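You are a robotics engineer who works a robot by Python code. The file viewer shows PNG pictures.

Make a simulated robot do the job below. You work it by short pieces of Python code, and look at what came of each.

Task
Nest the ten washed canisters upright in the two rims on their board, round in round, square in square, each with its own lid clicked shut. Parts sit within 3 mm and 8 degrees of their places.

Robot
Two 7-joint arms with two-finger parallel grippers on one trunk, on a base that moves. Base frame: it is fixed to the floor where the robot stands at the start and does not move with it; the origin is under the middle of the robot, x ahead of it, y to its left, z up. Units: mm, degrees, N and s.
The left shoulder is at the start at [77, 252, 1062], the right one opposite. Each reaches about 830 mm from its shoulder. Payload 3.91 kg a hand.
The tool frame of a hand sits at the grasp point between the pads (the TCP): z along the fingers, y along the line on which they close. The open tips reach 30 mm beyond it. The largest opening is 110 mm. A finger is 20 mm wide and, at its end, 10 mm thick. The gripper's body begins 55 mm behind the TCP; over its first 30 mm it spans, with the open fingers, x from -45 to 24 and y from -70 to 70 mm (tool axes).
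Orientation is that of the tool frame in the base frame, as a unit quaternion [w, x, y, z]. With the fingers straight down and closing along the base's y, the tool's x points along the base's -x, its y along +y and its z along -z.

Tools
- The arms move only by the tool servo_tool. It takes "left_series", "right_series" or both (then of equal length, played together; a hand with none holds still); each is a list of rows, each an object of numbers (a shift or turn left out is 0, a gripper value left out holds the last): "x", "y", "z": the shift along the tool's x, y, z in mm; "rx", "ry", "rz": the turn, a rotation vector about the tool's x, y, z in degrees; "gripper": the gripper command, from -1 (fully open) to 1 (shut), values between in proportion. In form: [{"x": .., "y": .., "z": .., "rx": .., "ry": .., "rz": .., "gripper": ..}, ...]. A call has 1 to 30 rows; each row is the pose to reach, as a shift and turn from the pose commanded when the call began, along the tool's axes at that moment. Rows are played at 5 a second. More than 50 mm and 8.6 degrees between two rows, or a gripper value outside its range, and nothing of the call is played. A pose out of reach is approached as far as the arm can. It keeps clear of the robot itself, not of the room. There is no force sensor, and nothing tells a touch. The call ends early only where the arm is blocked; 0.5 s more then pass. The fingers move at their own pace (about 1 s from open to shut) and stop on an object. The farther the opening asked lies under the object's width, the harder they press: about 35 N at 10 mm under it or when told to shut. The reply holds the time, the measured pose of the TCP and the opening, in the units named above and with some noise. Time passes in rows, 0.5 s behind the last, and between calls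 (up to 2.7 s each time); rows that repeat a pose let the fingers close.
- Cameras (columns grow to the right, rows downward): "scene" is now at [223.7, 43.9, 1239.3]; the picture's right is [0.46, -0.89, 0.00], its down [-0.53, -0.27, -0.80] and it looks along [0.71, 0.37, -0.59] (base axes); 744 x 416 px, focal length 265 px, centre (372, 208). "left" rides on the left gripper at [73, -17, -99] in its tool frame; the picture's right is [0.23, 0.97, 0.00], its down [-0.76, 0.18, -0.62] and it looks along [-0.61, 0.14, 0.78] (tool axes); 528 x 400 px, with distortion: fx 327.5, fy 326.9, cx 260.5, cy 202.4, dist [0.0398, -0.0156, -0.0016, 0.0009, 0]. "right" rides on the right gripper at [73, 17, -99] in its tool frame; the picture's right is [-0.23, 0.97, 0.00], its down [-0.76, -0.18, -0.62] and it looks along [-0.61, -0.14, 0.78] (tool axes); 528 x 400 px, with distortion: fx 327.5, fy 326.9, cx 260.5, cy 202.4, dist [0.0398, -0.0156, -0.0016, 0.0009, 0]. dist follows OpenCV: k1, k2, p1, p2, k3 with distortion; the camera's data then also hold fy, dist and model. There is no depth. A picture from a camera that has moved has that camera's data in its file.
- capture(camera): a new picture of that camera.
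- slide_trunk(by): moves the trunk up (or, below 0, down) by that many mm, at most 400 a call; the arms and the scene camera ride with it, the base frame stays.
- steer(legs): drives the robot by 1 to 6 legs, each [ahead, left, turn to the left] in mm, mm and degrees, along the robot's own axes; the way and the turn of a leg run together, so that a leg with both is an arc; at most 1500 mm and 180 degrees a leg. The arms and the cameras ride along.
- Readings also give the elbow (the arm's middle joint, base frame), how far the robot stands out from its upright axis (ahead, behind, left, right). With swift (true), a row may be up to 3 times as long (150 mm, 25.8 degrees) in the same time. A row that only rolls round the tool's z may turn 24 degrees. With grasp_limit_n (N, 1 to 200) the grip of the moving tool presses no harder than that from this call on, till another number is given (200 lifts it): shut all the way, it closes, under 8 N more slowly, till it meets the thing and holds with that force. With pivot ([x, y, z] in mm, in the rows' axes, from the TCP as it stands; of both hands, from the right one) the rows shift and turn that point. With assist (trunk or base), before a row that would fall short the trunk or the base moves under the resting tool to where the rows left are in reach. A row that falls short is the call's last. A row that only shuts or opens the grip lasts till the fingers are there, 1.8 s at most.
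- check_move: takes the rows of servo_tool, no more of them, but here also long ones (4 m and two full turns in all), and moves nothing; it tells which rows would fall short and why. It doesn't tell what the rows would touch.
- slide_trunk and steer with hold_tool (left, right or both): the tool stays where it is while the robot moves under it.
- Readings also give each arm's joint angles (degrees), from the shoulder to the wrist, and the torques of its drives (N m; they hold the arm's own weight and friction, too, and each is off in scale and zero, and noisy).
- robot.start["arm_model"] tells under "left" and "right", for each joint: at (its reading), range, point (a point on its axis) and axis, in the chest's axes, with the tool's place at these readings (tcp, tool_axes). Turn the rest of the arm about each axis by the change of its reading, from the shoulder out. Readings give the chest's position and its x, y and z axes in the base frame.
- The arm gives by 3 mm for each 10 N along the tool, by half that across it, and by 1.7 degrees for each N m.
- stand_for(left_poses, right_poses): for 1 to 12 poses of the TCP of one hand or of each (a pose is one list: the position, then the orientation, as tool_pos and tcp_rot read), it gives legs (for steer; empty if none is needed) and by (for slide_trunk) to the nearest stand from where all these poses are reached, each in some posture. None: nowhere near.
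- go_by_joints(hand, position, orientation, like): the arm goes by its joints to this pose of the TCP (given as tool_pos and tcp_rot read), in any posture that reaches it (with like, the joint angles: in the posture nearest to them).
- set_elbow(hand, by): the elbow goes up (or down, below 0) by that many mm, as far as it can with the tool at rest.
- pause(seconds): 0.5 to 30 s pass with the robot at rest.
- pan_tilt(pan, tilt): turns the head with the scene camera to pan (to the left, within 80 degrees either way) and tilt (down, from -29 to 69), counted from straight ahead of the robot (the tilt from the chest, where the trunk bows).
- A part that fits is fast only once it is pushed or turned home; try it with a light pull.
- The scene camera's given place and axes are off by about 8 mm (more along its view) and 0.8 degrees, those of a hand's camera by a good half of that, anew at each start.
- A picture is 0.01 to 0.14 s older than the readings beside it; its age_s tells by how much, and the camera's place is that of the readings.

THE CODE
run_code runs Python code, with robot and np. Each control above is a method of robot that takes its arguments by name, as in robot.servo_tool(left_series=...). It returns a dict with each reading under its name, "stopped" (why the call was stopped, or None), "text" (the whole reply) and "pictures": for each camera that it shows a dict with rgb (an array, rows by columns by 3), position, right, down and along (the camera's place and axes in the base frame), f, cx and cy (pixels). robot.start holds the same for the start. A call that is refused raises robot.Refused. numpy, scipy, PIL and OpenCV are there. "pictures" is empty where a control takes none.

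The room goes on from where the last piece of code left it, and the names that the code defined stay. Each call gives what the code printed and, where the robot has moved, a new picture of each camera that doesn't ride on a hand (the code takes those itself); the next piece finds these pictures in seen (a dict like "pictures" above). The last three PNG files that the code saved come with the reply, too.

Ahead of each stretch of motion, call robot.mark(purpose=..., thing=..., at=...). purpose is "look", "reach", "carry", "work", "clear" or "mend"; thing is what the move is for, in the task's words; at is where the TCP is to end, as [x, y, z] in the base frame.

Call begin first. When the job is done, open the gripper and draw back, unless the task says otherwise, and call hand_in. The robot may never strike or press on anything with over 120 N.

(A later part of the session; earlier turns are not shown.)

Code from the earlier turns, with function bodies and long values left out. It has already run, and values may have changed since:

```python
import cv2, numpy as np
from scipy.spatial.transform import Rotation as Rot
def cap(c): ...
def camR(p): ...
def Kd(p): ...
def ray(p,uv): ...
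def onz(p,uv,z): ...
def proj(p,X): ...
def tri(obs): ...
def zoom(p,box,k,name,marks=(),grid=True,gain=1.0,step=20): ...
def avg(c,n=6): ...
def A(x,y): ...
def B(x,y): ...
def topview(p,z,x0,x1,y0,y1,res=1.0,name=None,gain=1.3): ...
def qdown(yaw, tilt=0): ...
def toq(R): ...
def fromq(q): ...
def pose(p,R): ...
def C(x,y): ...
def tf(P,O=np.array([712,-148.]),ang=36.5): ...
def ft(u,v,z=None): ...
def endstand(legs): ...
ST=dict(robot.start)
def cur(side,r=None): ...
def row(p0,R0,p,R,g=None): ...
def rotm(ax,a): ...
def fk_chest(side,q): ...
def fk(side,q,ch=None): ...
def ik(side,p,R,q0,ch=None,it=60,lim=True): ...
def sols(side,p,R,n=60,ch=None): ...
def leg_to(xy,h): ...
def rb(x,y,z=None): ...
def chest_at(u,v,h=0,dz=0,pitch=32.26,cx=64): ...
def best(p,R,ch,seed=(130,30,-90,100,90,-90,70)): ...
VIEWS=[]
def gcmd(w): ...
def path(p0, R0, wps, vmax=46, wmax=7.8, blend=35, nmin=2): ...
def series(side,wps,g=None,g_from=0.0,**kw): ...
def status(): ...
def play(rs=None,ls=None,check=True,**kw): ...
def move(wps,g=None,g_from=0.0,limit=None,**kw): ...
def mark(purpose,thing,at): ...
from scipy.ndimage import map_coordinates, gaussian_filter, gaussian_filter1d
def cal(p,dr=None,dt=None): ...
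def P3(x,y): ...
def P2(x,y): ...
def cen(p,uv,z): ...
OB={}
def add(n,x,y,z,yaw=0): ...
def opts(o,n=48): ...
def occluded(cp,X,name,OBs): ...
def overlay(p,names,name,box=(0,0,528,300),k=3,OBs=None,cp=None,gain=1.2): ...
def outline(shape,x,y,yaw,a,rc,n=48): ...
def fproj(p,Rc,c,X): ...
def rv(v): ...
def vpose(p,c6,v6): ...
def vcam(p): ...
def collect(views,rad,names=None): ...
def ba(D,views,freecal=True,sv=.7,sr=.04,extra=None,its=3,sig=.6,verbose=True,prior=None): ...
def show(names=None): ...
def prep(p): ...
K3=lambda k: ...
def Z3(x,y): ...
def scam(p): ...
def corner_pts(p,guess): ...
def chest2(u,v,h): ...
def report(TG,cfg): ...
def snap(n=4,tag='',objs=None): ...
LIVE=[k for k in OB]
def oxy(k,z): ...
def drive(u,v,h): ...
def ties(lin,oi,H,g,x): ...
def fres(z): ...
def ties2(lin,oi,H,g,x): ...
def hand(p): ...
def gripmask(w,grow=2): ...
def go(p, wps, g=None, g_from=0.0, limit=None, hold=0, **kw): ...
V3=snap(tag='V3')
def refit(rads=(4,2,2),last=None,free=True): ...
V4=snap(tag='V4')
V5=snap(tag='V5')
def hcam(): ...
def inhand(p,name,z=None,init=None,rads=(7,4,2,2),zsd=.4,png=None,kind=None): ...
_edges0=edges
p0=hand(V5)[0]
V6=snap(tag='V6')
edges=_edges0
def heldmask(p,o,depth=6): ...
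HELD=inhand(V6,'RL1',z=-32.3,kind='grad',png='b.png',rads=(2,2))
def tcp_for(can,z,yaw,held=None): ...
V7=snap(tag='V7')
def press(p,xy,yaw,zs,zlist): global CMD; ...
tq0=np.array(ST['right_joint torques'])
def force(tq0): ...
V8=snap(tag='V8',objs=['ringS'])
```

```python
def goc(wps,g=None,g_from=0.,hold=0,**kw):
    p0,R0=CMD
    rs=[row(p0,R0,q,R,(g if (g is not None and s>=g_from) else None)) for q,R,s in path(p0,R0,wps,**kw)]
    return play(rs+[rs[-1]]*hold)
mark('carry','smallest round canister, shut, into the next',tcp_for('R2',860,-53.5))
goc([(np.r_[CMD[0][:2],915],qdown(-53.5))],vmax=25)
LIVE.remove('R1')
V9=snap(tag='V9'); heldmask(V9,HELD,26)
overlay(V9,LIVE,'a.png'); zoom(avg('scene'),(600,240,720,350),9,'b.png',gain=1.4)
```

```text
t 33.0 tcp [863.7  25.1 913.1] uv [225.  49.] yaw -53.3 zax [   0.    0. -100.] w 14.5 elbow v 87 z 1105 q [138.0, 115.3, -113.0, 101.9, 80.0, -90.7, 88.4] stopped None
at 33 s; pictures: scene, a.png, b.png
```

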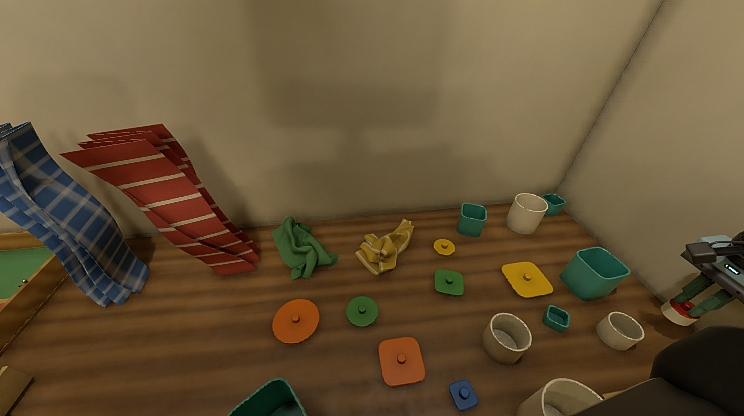

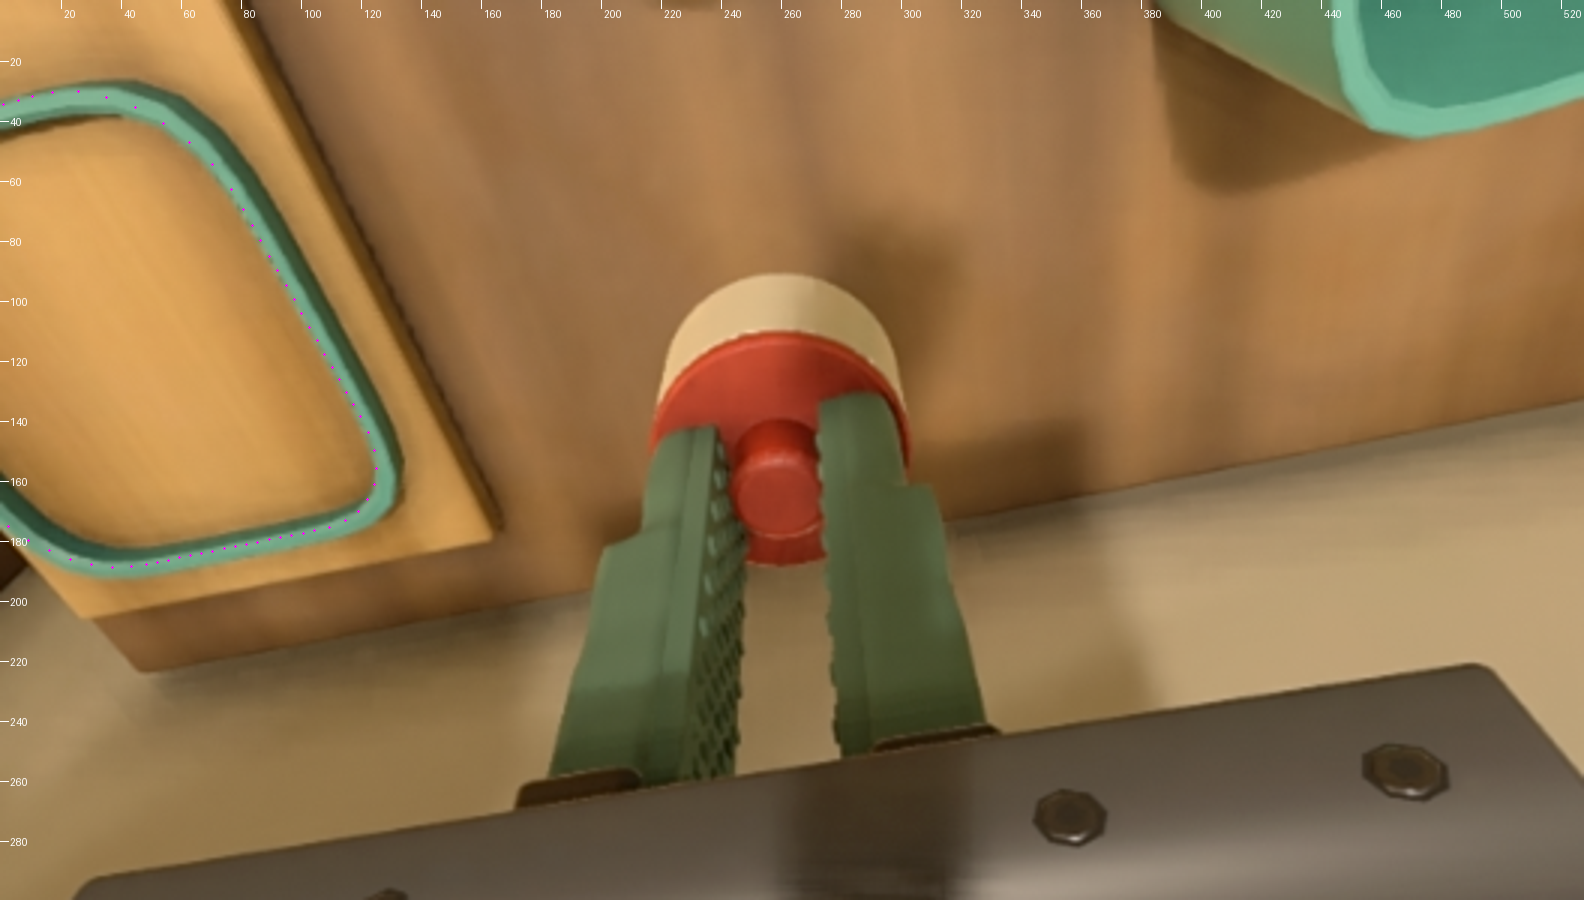

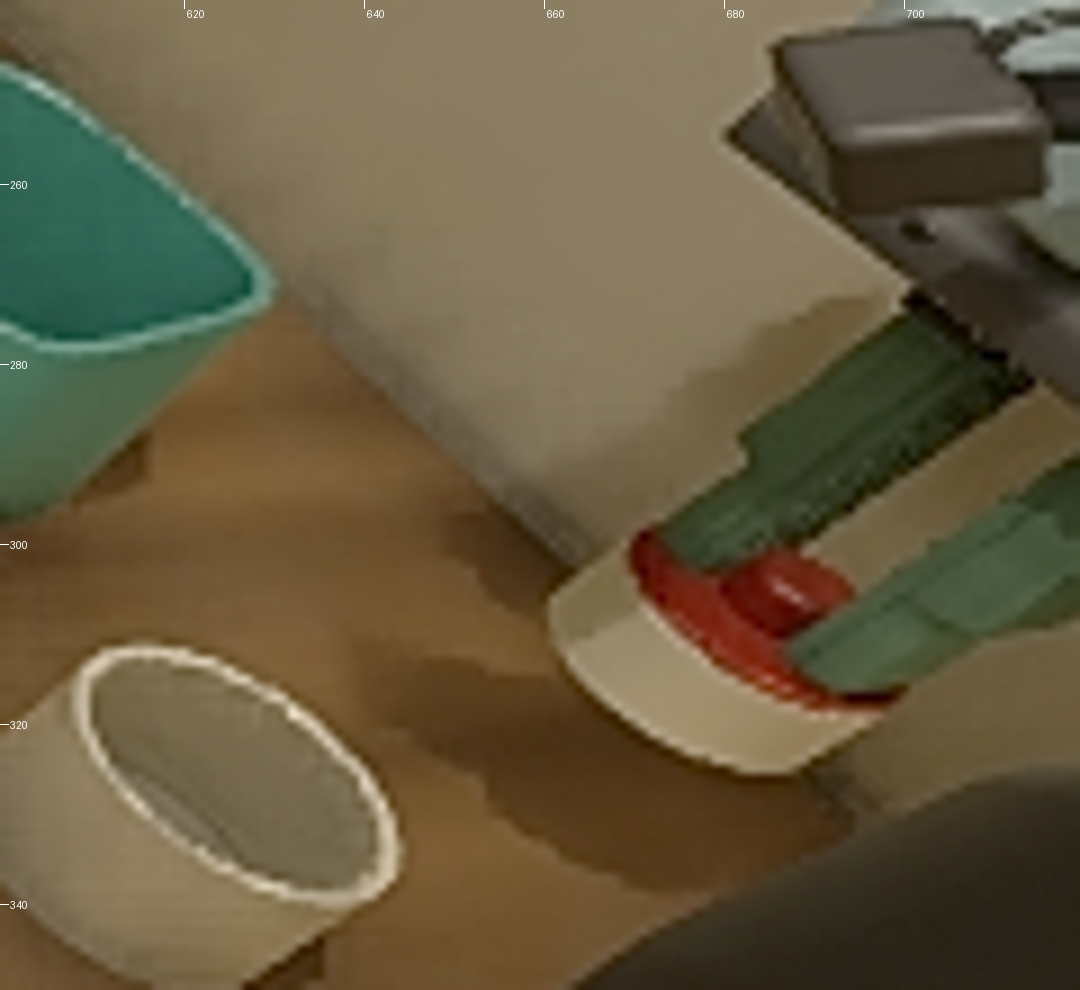

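```python
HELD.update(x=-.3,y=.25)
go(V9,[(tcp_for('R2',917,-53.5)+np.r_[ft(0,-20)-ft(0,0),0],qdown(-53.5)),(tcp_for('R2',908,-53.5),qdown(-53.5))],vmax=30)
V10=snap(tag='V10'); heldmask(V10,HELD,26); refit(); print(hand(V10)[0],tcp_for('R2',908,-53.5))
overlay(V10,LIVE,'a.png')
```

```text
t 34.5 tcp [806.3 101.2 909.1] uv [224. 144.] yaw -53.9 zax [  -0.1    0.3 -100. ] w 14.5 elbow v 87 z 1105 q [137.0, 114.6, -115.6, 118.8, 79.8, -90.0, 106.8] stopped None
view V10 [-0.59  0.69 -0.84  0.04  0.01 -0.01] {'R2': (24, 0.31), 'ringR': (23, 0.24), 'ringS': (33, 0.44), 'S4': (18, 0.31)} cam [  78.32   18.27 -106.2 ] [-0.15  0.18 -0.14]
[806.88 102.05 908.83] [806.32 101.85 908.  ]
at 35 s; pictures: scene, a.png
```

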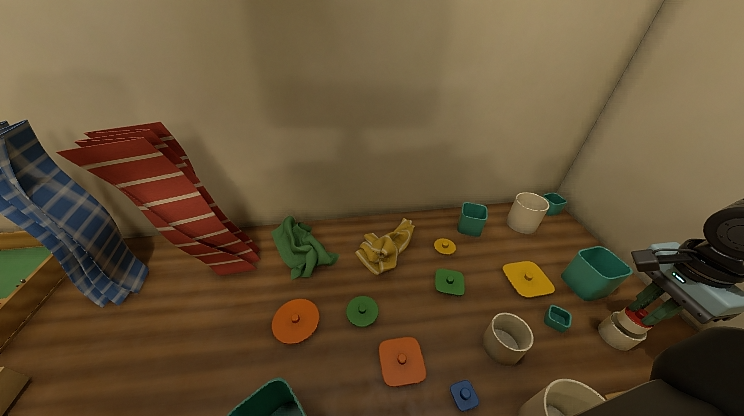

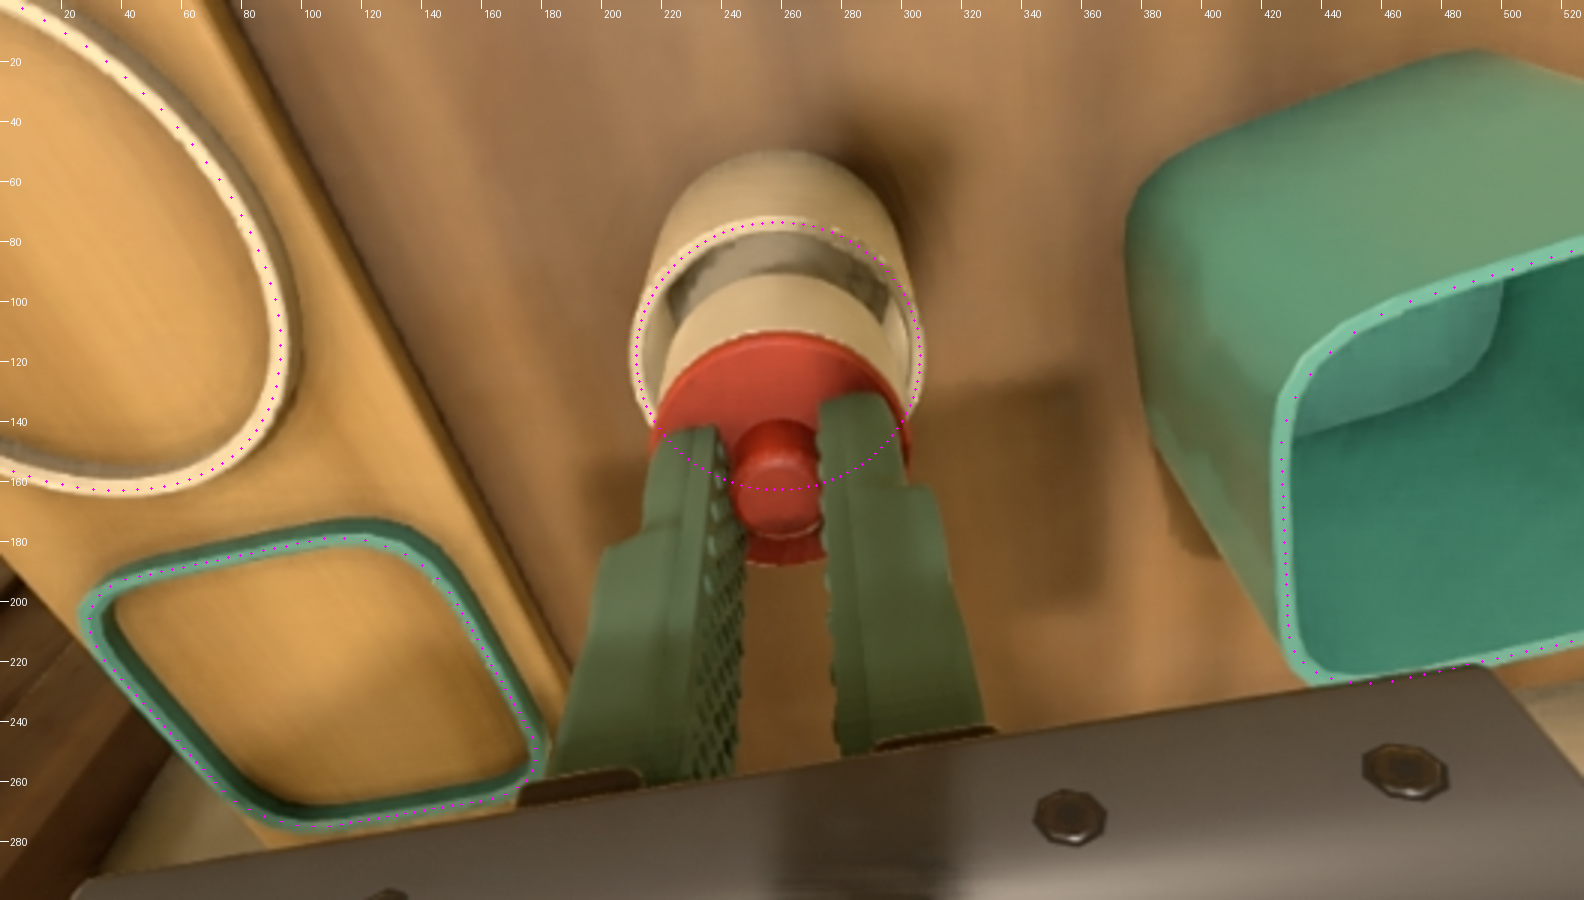

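```python
go(V10,[(tcp_for('R2',859.3,-53.5),qdown(-53.5))],vmax=16)
V11=snap(tag='V11'); heldmask(V11,HELD,1); V11['mask']=gripmask(15); refit(); print(hand(V11)[0],tcp_for('R2',859.3,-53.5))
overlay(V11,LIVE,'a.png',box=(160,70,360,240),k=6)
```

```text
t 35.9 tcp [806.8 100.3 860.3] uv [224. 143.] yaw -53.3 zax [   0.3   -0.4 -100. ] w 14.5 elbow v 87 z 1104 q [137.6, 113.4, -126.2, 116.1, 75.1, -81.5, 106.6] stopped None
view V11 [-0.14  0.33 -0.15  0.    0.    0.01] {'R2': (24, 0.59), 'ringR': (16, 0.27), 'ringS': (18, 0.21)} cam [  78.39   18.26 -106.21] [-0.17  0.18 -0.14]
[807.   101.32 861.  ] [806.31 101.85 859.3 ]
at 36 s; pictures: scene, a.png
```

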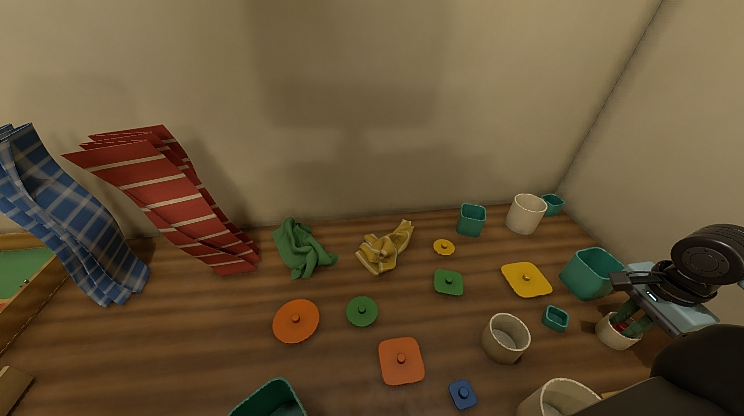

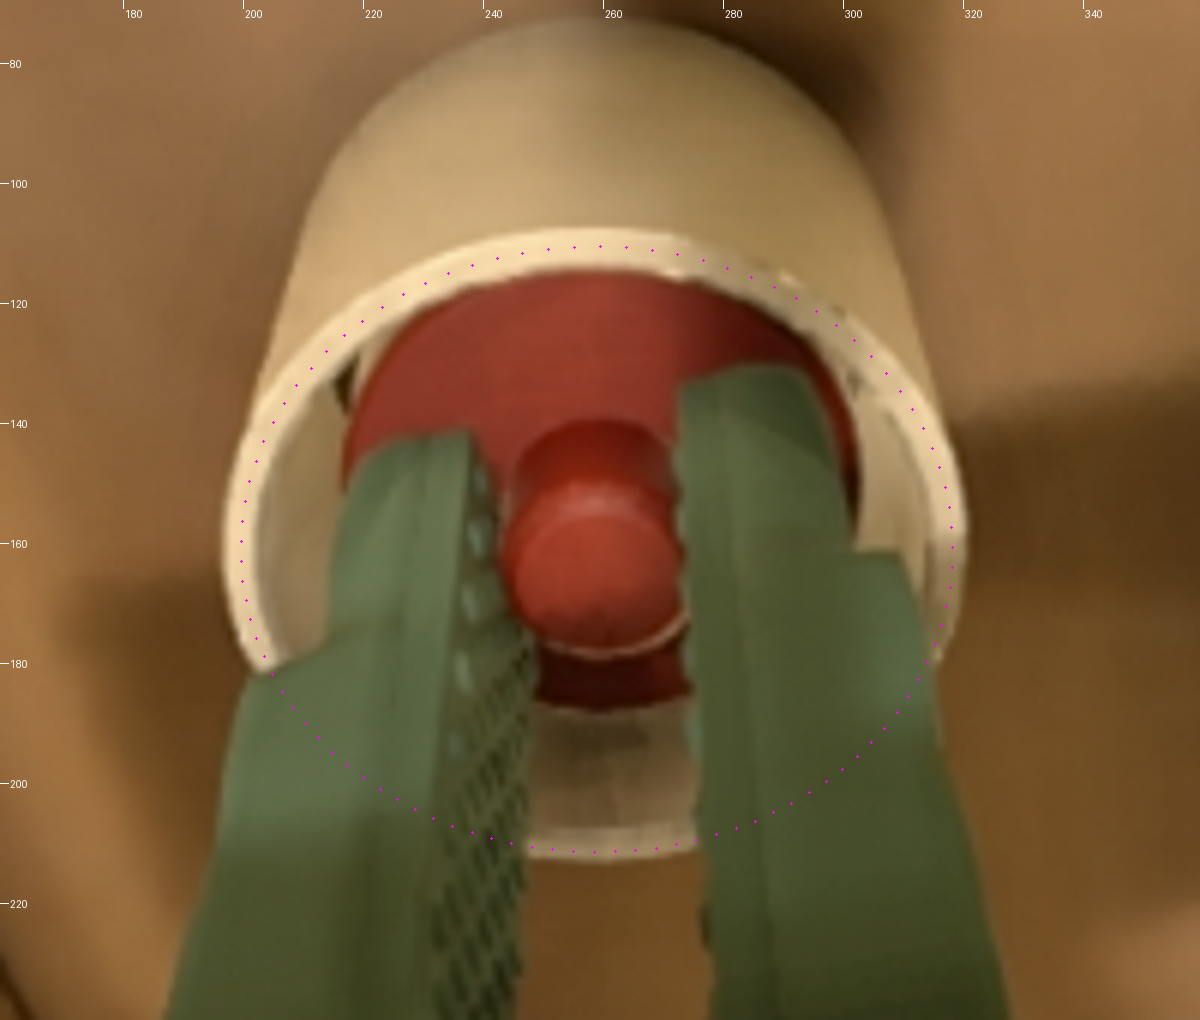

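```python
def release(w=21.5,n=2):
    return play([{'gripper':gcmd(w)}]*n,check=False)
mark('clear','smallest round canister',oxy('R2',900))
release()
GZ=33.0
p0=hand(V11)[0]; CMD=(np.r_[p0[:2],859.3],hand(V11)[1])
goc([(np.r_[p0[:2],900],qdown(-53.5))],vmax=25)
add('RL1@',OB['R2']['x'],OB['R2']['y'],828.); OB['RL1@']=dict(OB['RL1'],x=p0[0],y=p0[1],z=828.)
V12=snap(tag='V12')
overlay(V12,['R2','RL1@'],'a.png',box=(160,40,360,210),k=6)
```

```text
t 36.9 tcp [806.8 100.7 860. ] uv [224. 144.] yaw -53.3 zax [   0.4   -0.2 -100. ] w 21.4 elbow v 87 z 1104 q [137.6, 113.4, -126.3, 116.0, 75.1, -81.4, 106.7] stopped None
t 37.9 tcp [807.5 100.2 899. ] uv [224. 143.] yaw -53.5 zax [  -0.1    0.3 -100. ] w 21.3 elbow v 85 z 1103 q [137.7, 114.8, -118.3, 118.2, 78.6, -88.5, 105.8] stopped None
Traceback (most recent call last):
  File "code40", line 9, in <module>
    add('RL1@',OB['R2']['x'],OB['R2']['y'],828.); OB['RL1@']=dict(OB['RL1'],x=p0[0],y=p0[1],z=828.)
    ~~~^^^^^^^^^^^^^^^^^^^^^^^^^^^^^^^^^^^^^^^^^
  File "code22", line 7, in add
    elif n[1]=='L': OB[n]=dict(shape=sh,kind='lid',x=x,y=y,z=z,yaw=yaw,a=SZ[int(n[-1])],rc=SZ[int(n[-1])]*.42)
                                                                            ~~~^^^^^^^
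ValueError: invalid literal for int() with base 10: '@'
at 38 s; pictures: scene
```

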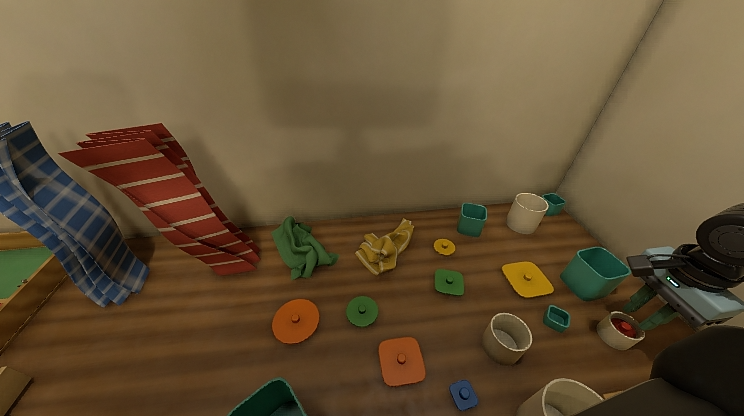

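```python
OB['RL1@']=dict(OB['RL1'],x=p0[0],y=p0[1],z=828.)
V12=snap(tag='V12'); refit()
overlay(V12,['R2','RL1@'],'a.png',box=(160,40,360,210),k=6)
mark('reach','lid of the second round canister',oxy('RL2',840))
p0=hand(V12)[0]
go(V12,[(ft(250,200,935),qdown(-45)),(oxy('RL2',905),qdown(10)),(oxy('RL2',807+GZ+22),qdown(10))],g=gcmd(30))
V13=snap(tag='V13'); refit(); print(hand(V13)[0],oxy('RL2',807+GZ))
overlay(V13,LIVE,'b.png')
```

```text
view V12 [-0.72  0.26 -0.41  0.01  0.01  0.02] {'R2': (33, 0.42), 'ringR': (22, 0.25), 'ringS': (30, 0.28), 'S4': (15, 0.31)} cam [  78.37   18.2  -106.2 ] [-0.17  0.18 -0.15]
t 40.6 tcp [865.  462.6 859. ] uv [486. 400.] yaw 10.3 zax [   0.4   -0.4 -100. ] w 30.6 elbow v 240 z 1166 q [116.9, 45.9, -115.9, 78.4, 96.8, -67.3, 67.0] stopped None
view V13 [-0.05 -0.37 -0.02 -0.01  0.   -0.  ] {'RL2': (31, 0.08)} cam [  78.53   18.17 -106.21] [-0.17  0.21 -0.15]
[865.06 462.87 859.05] [867.34 463.3  840.  ]
at 41 s; pictures: scene, a.png, b.png
```

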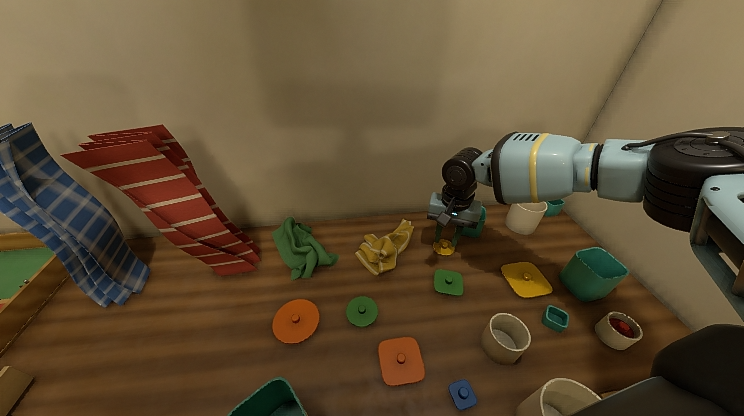

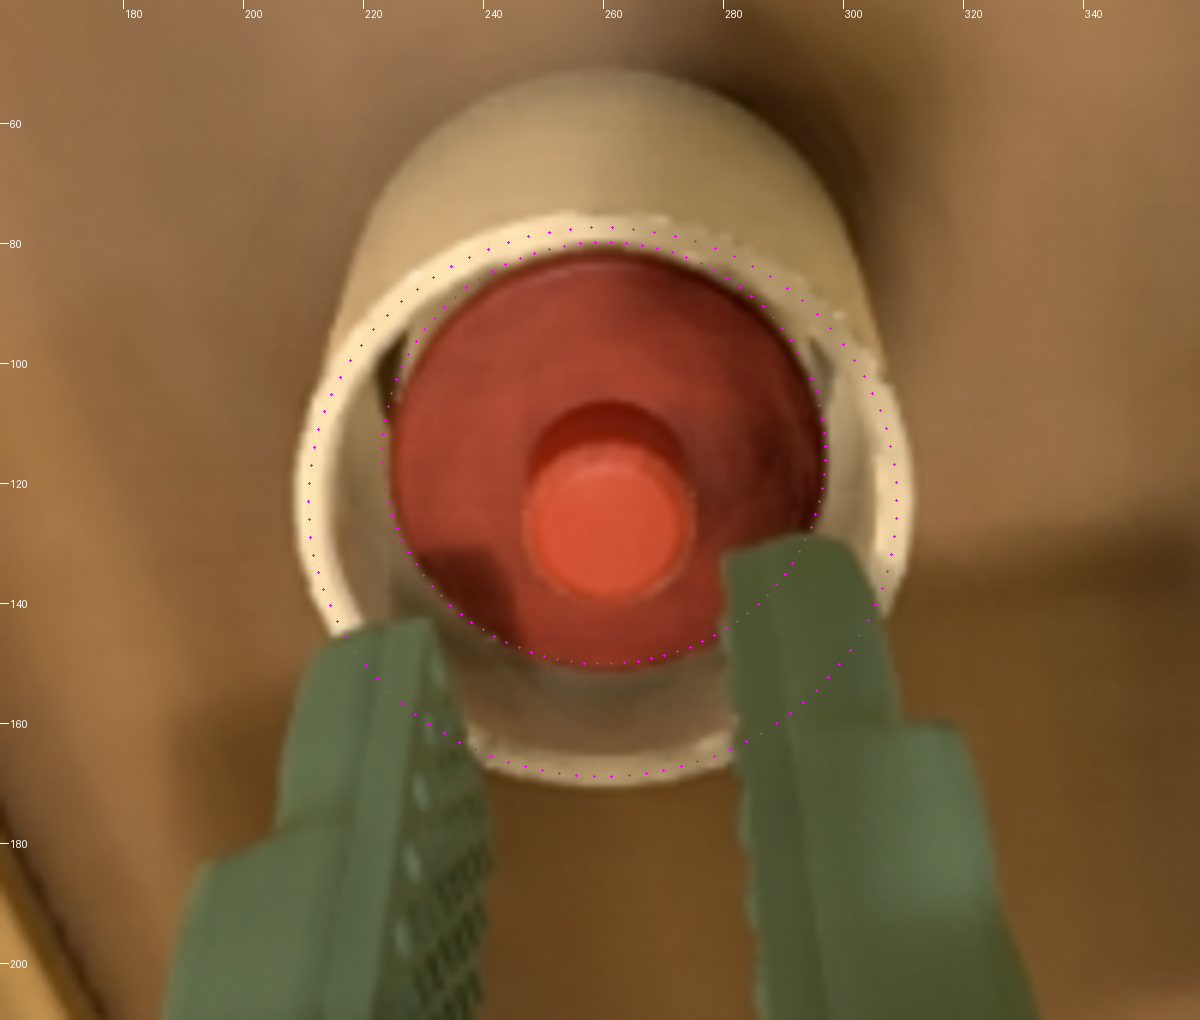

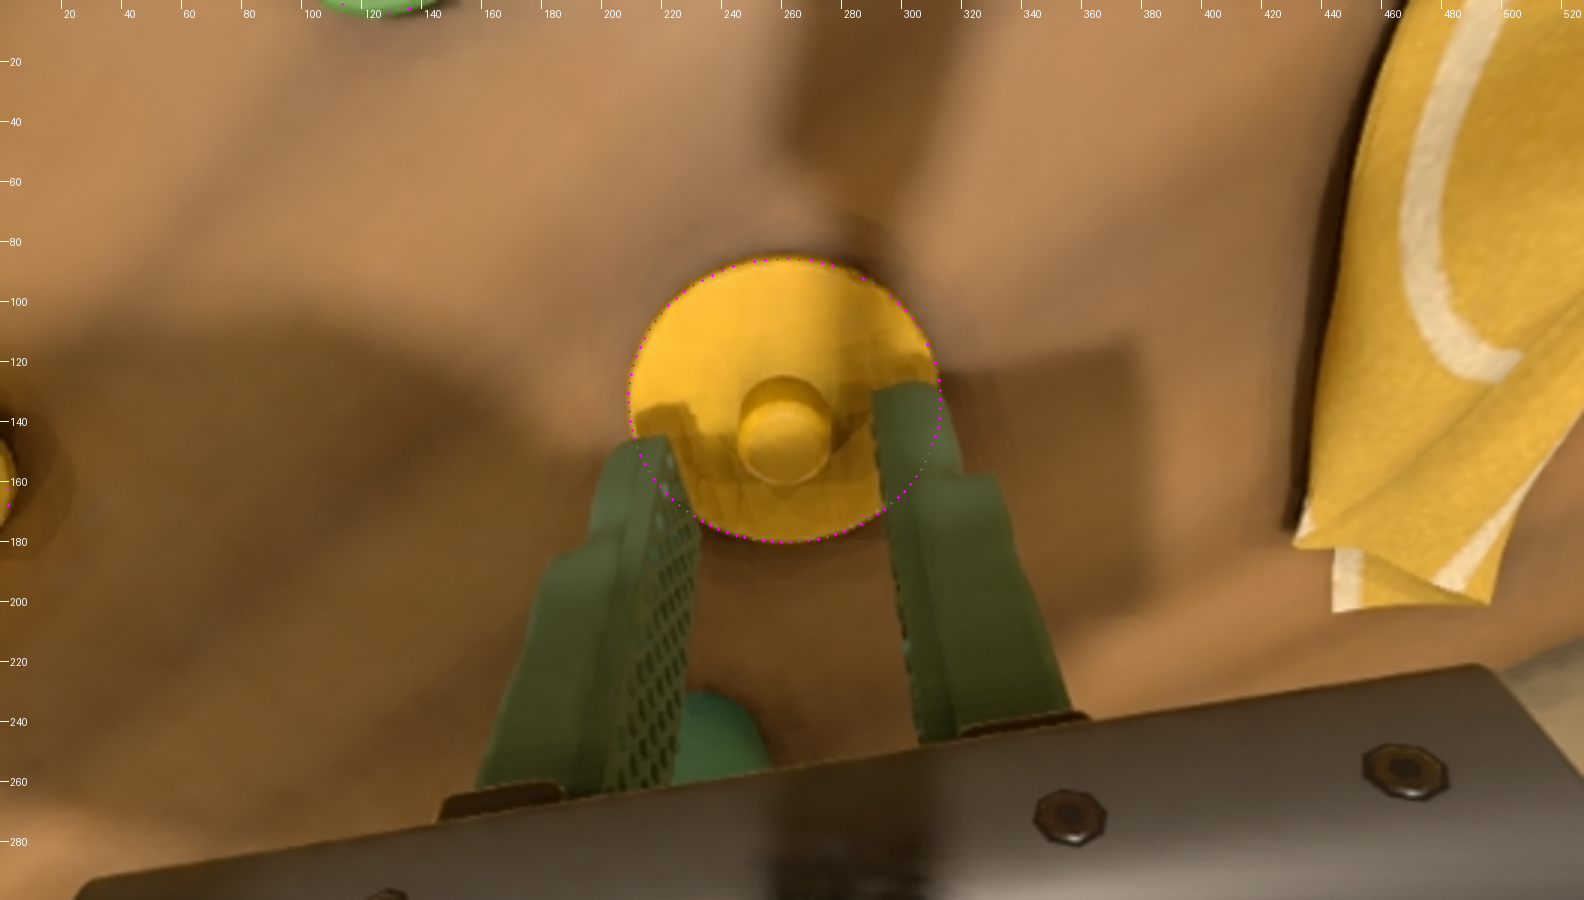

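```python
def grab(p,lid,yaw,dz=0):
    global CMD
    p0,R0=hand(p); t=oxy(lid,807+GZ-.6+dz)
    rs=[row(p0,R0,q,R) for q,R,s in path(p0,R0,[(t,qdown(yaw))],vmax=14)]
    rs+=[dict(rs[-1],gripper=1.0)]
    play(rs); CMD=(t,qdown(yaw)); LIVE.remove(lid)
    v=snap(tag='grab'+lid,objs=[]); VIEWS.pop(); print('hand',hand(v)[0]); return v
G=grab(V13,'RL2',10)
HELD=inhand(G,'RL2',z=807-hand(G)[0][2],png='a.png')
```

```text
t 41.9 tcp [867.8 463.7 841. ] uv [489. 399.] yaw 10.0 zax [  -0.6   -0.1 -100. ] w 14.5 elbow v 243 z 1152 q [114.3, 45.1, -115.3, 75.9, 97.1, -65.8, 65.5] stopped None
hand [867.39 462.78 841.03]
in hand RL2 [  0.35   0.12 -33.78   7.32] n 57 mad 0.13
at 42 s; pictures: scene, a.png
```

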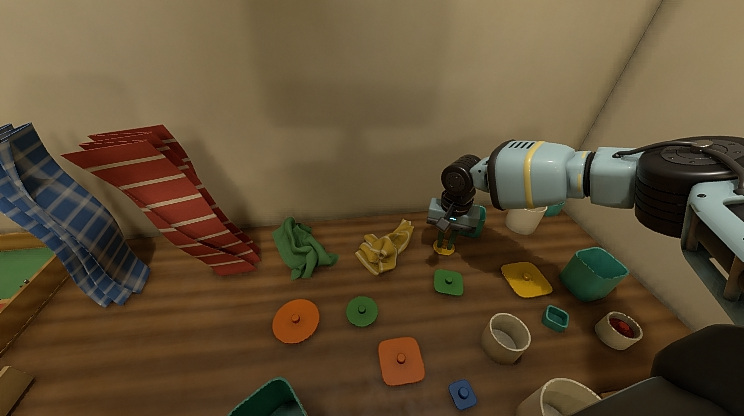

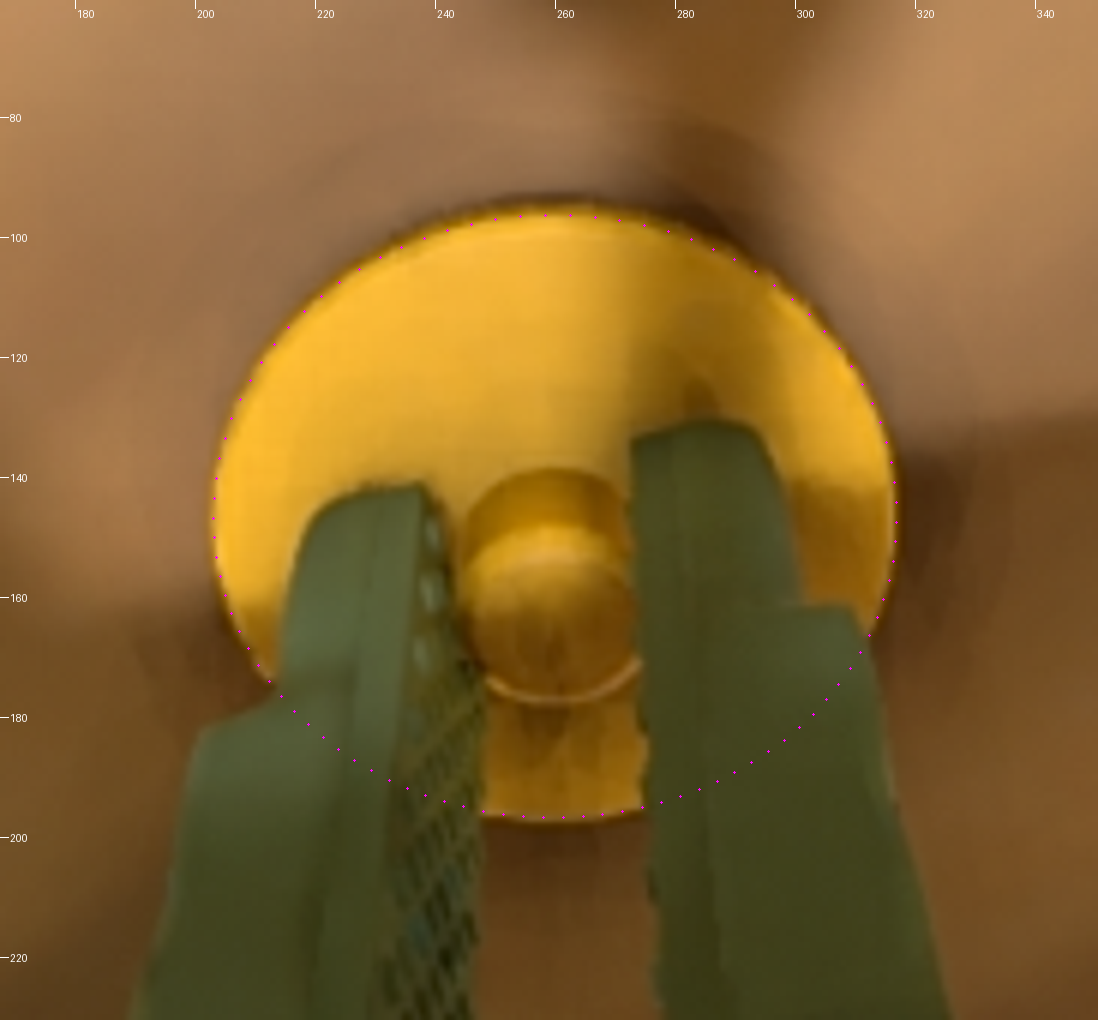

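```python
def seat(can): return OB[can]['z']+2.2-HELD['z']
mark('carry','lid of the second round canister',tcp_for('R2',seat('R2'),10))
goc([(np.r_[CMD[0][:2],915],qdown(10)),(tcp_for('R2',925,10),qdown(10)),(tcp_for('R2',seat('R2')+20,10),qdown(10))],vmax=44,blend=30)
def look(can,yaw,depth=3,lid=None):
    global HELD
    v=snap(tag='over'+can); heldmask(v,HELD,depth)
    if lid: 
        h=inhand(v,lid,z=HELD['z'],init=dict(x=HELD['x'],y=HELD['y'],yaw=HELD['yaw']),rads=(3,2,2),zsd=.05); print('held before',HELD['x'],HELD['y'],HELD['yaw'])
    refit(); print('hand',hand(v)[0],'want',tcp_for(can,0,yaw)[:2],'seat',seat(can)); show([can])
    overlay(v,LIVE,'a.png'); return v
V14=look('R2',10,lid='RL2')
```

```text
t 44.9 tcp [805.9 102.9 900.6] uv [225. 146.] yaw 10.0 zax [  -0.6   -0.1 -100. ] w 14.5 elbow v 85 z 1115 q [133.2, 113.6, -115.6, 118.7, 79.8, -86.6, 43.5] stopped None
in hand RL2 [ -0.29   0.28 -33.78  10.53] n 50 mad 0.50
held before 0.35065477371438486 0.1172851216431287 7.318936001389849
view overR2 [-0.07  0.19 -0.07 -0.    0.   -0.  ] {'SL5': (24, 0.27), 'S1': (44, 0.44)} cam [  78.46   18.23 -106.21] [-0.16  0.2  -0.15]
hand [805.22 102.97 900.71] want [806.19 102.05] seat 878.7821691152424
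R2     [806.52 102.23 842.8   -9.89  26.22  10.05] uv [225. 145.] [0.28 0.3  0.55 2.66 0.1  3.  ]
at 45 s; pictures: scene, a.png
```

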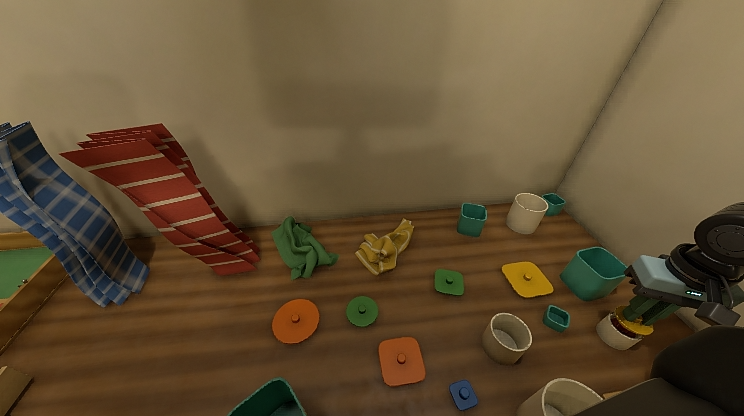

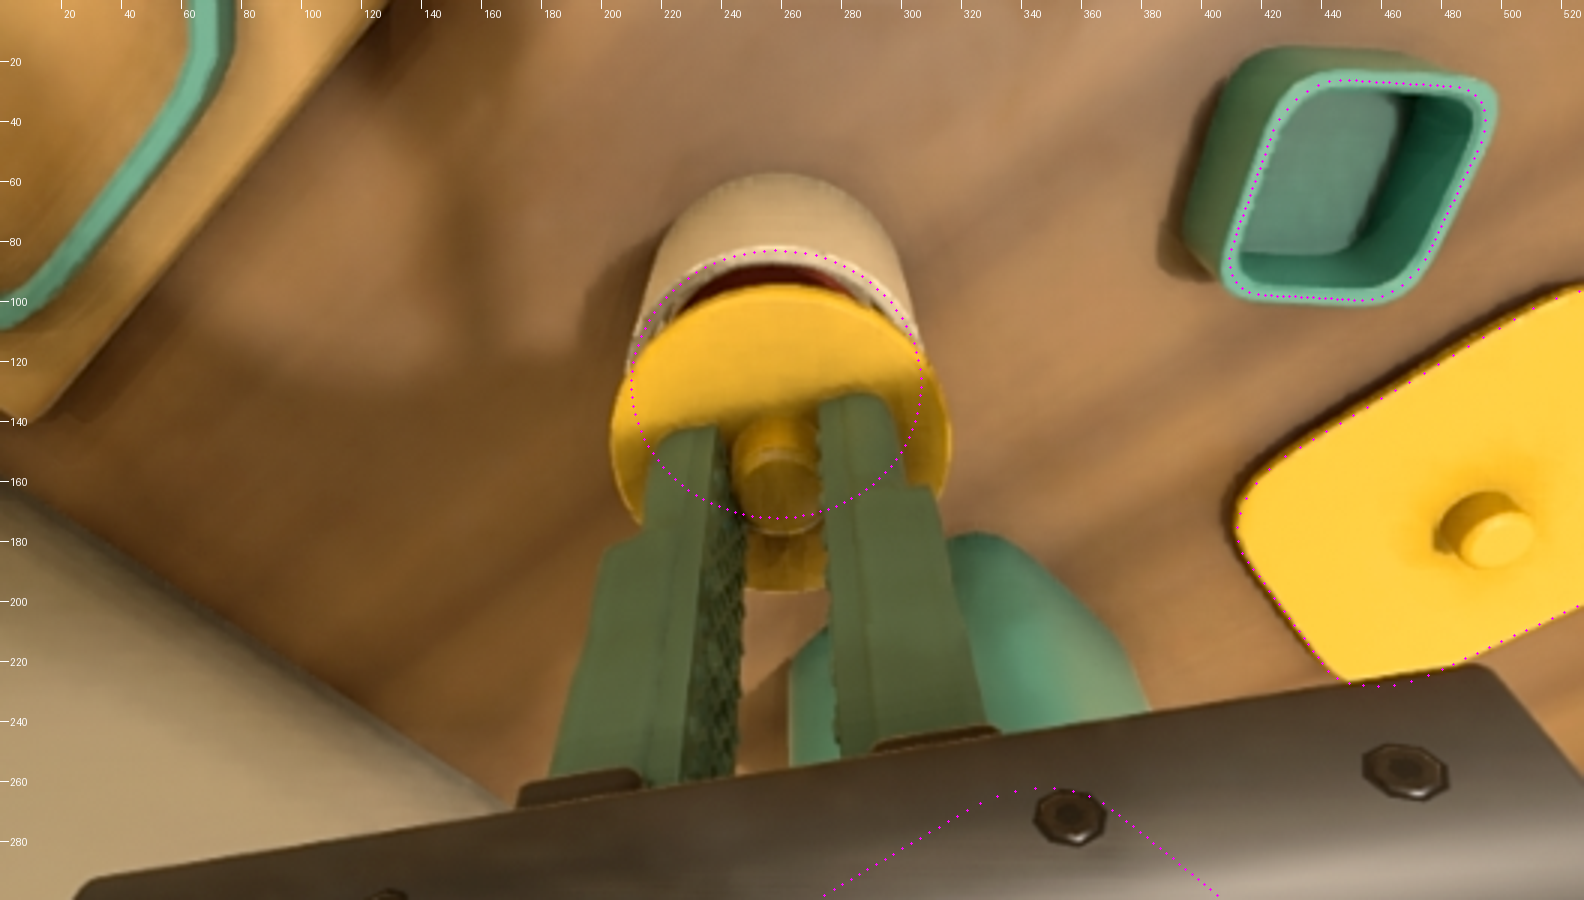

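```python
def dopress(v,can,yaw,thing,over=8):
    s=seat(can); t=tcp_for(can,s,yaw); mark('work',thing,t); tq0=np.array(ST['right_joint torques']); h=hand(v)[0][2]-s
    zl=[z for z in (h*.5+4 if h>16 else None,7.5,4,0,-over/2,-over) if z is not None]
    press(v,t,yaw,s,zl); print('force',force(tq0))
    w=snap(tag='pressed'+can,objs=[k for k in LIVE if k!=can]); heldmask(w,HELD,OB[can]['z']-798); refit(); print('hand',hand(w)[0],'seat',t)
    uv=proj(hcam(),np.r_[opts(HELD)[0],opts(dict(HELD,z=HELD['z']-OB[can]['z']+798))[0]]); lo=np.maximum(uv.min(0)-25,0).astype(int); hi=np.minimum(uv.max(0)+25,[528,400]).astype(int)
    zoom(w,(lo[0],lo[1],hi[0],hi[1]),int(1000/(hi-lo).max()),'a.png',gain=1.2,marks=[proj(hcam(),opts(HELD)[0])])
    headzoom(t-[0,0,45],'b.png'); return w
def headzoom(X,name,r=45):
    s=avg('scene',4); u,v=proj(scam(s),X)[0].astype(int)
    if 0<u<744 and 0<v<416: zoom(s,(max(u-r,0),max(v-r,0),min(u+r,744),min(v+r,416)),int(450/r),name,gain=1.4)
V15=dopress(V14,'R2',10,'press the lid on the second round canister')
```

```text
t 46.3 tcp [807.8 103.1 877.5] uv [226. 145.] yaw 10.1 zax [   0.8   -0.3 -100. ] w 14.5 elbow v 84 z 1114 q [134.0, 112.9, -120.9, 117.0, 77.2, -82.5, 43.4] stopped None
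force [  3.27   1.26 -17.15]
view pressedR2 [ 0.06  0.11  0.36  0.01 -0.01 -0.  ] {'SL5': (16, 0.31), 'S1': (39, 0.41)} cam [  78.39   18.23 -106.21] [-0.15  0.19 -0.15]
hand [807.32 102.47 878.28] seat [806.19 102.05 878.78]
at 46 s; pictures: scene, a.png, b.png
```

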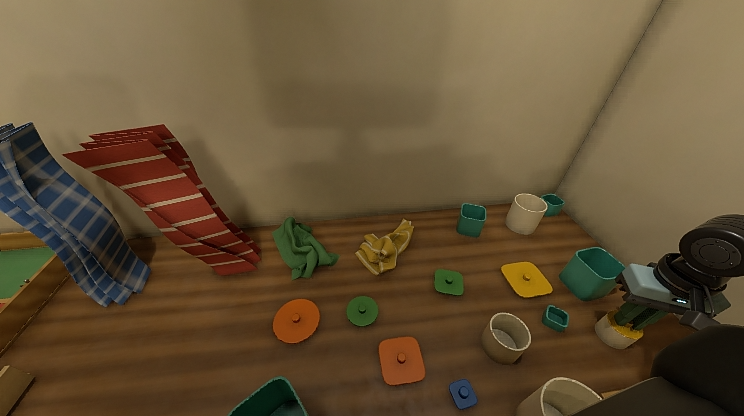

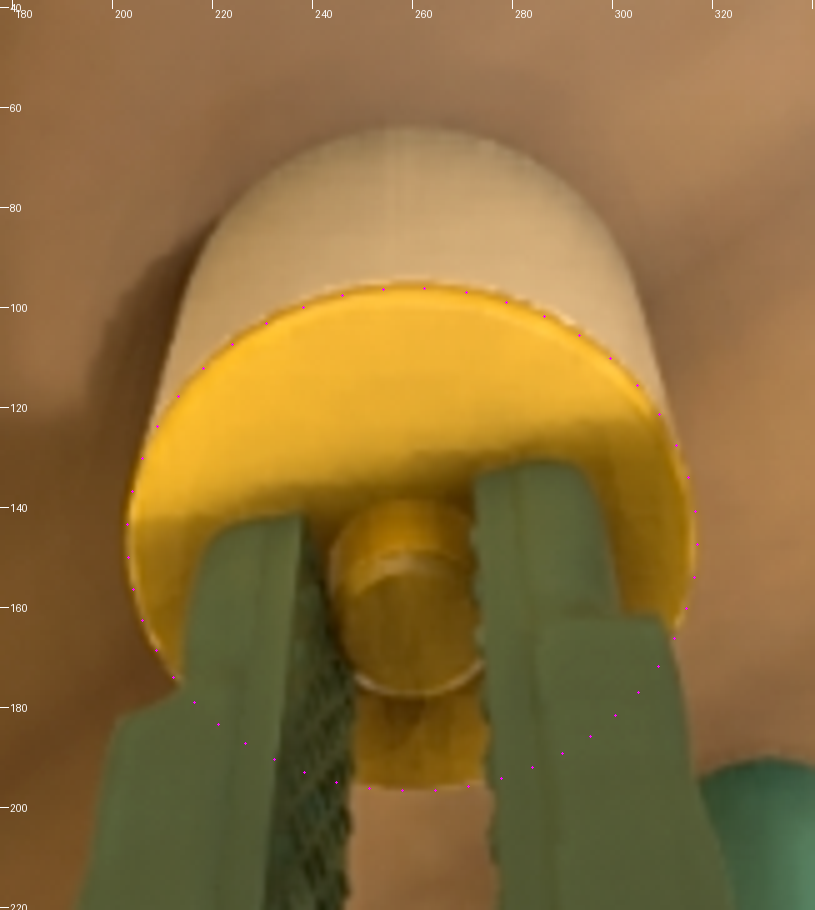

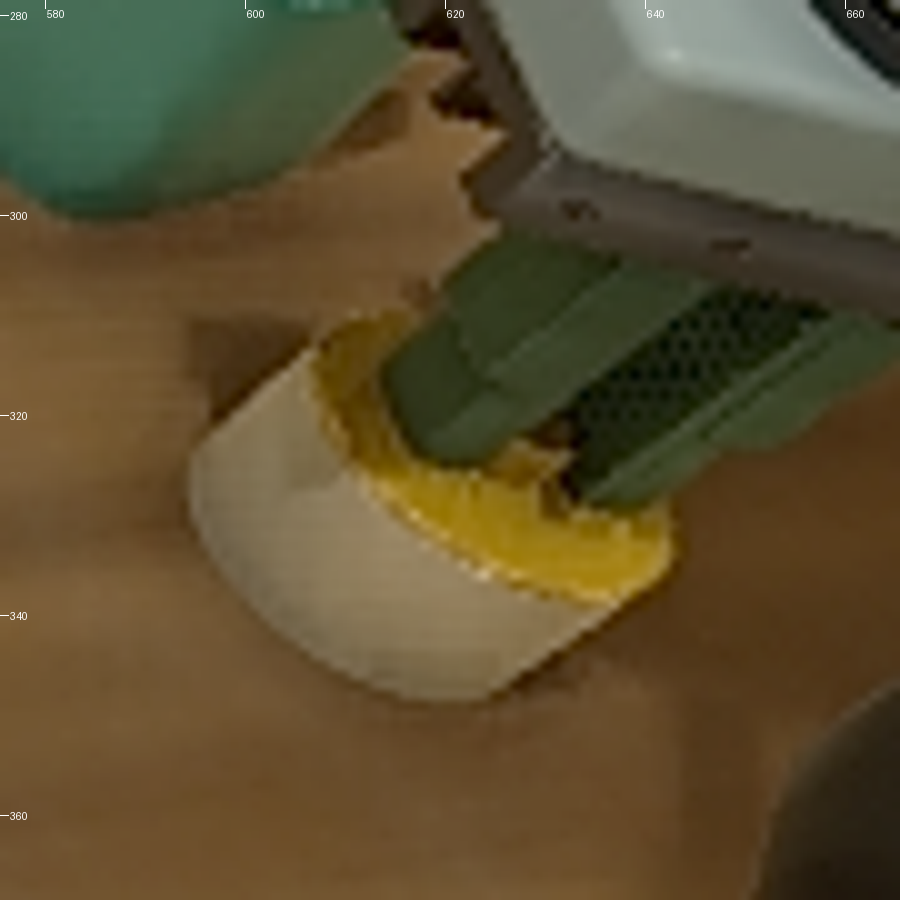

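```python
def lift(can,yaw,dz,thing,at):
    global S_on
    mark('carry',thing,at); S_on=hand(VIEWS[-1])[0][2]
    goc([(np.r_[CMD[0][:2],S_on+dz],qdown(yaw))],vmax=25); LIVE.remove(can)
    v=snap(tag='lift'+can); heldmask(v,HELD,OB[can]['z']-798); refit(); print('hand',hand(v)[0]); overlay(v,LIVE,'a.png'); headzoom(hand(v)[0]-[0,0,50],'b.png',60); return v
V16=lift('R2',10,77,'second round canister, shut, into the third',tcp_for('R3',881,10))
```

```text
t 48.0 tcp [807.6 101.5 955.3] uv [225. 144.] yaw 10.0 zax [   0.6   -0.3 -100. ] w 14.5 elbow v 84 z 1115 q [137.2, 114.1, -109.1, 119.9, 82.7, -96.6, 43.4] stopped None
view liftR2 [-0.2   0.9   0.39  0.01  0.01  0.02] {'SL5': (44, 0.22), 'S1': (37, 0.14), 'ringS': (14, 0.38), 'S4': (14, 0.2)} cam [  78.21   18.32 -106.21] [-0.12  0.17 -0.16]
hand [807.56 101.32 955.63]
at 48 s; pictures: scene, a.png, b.png
```

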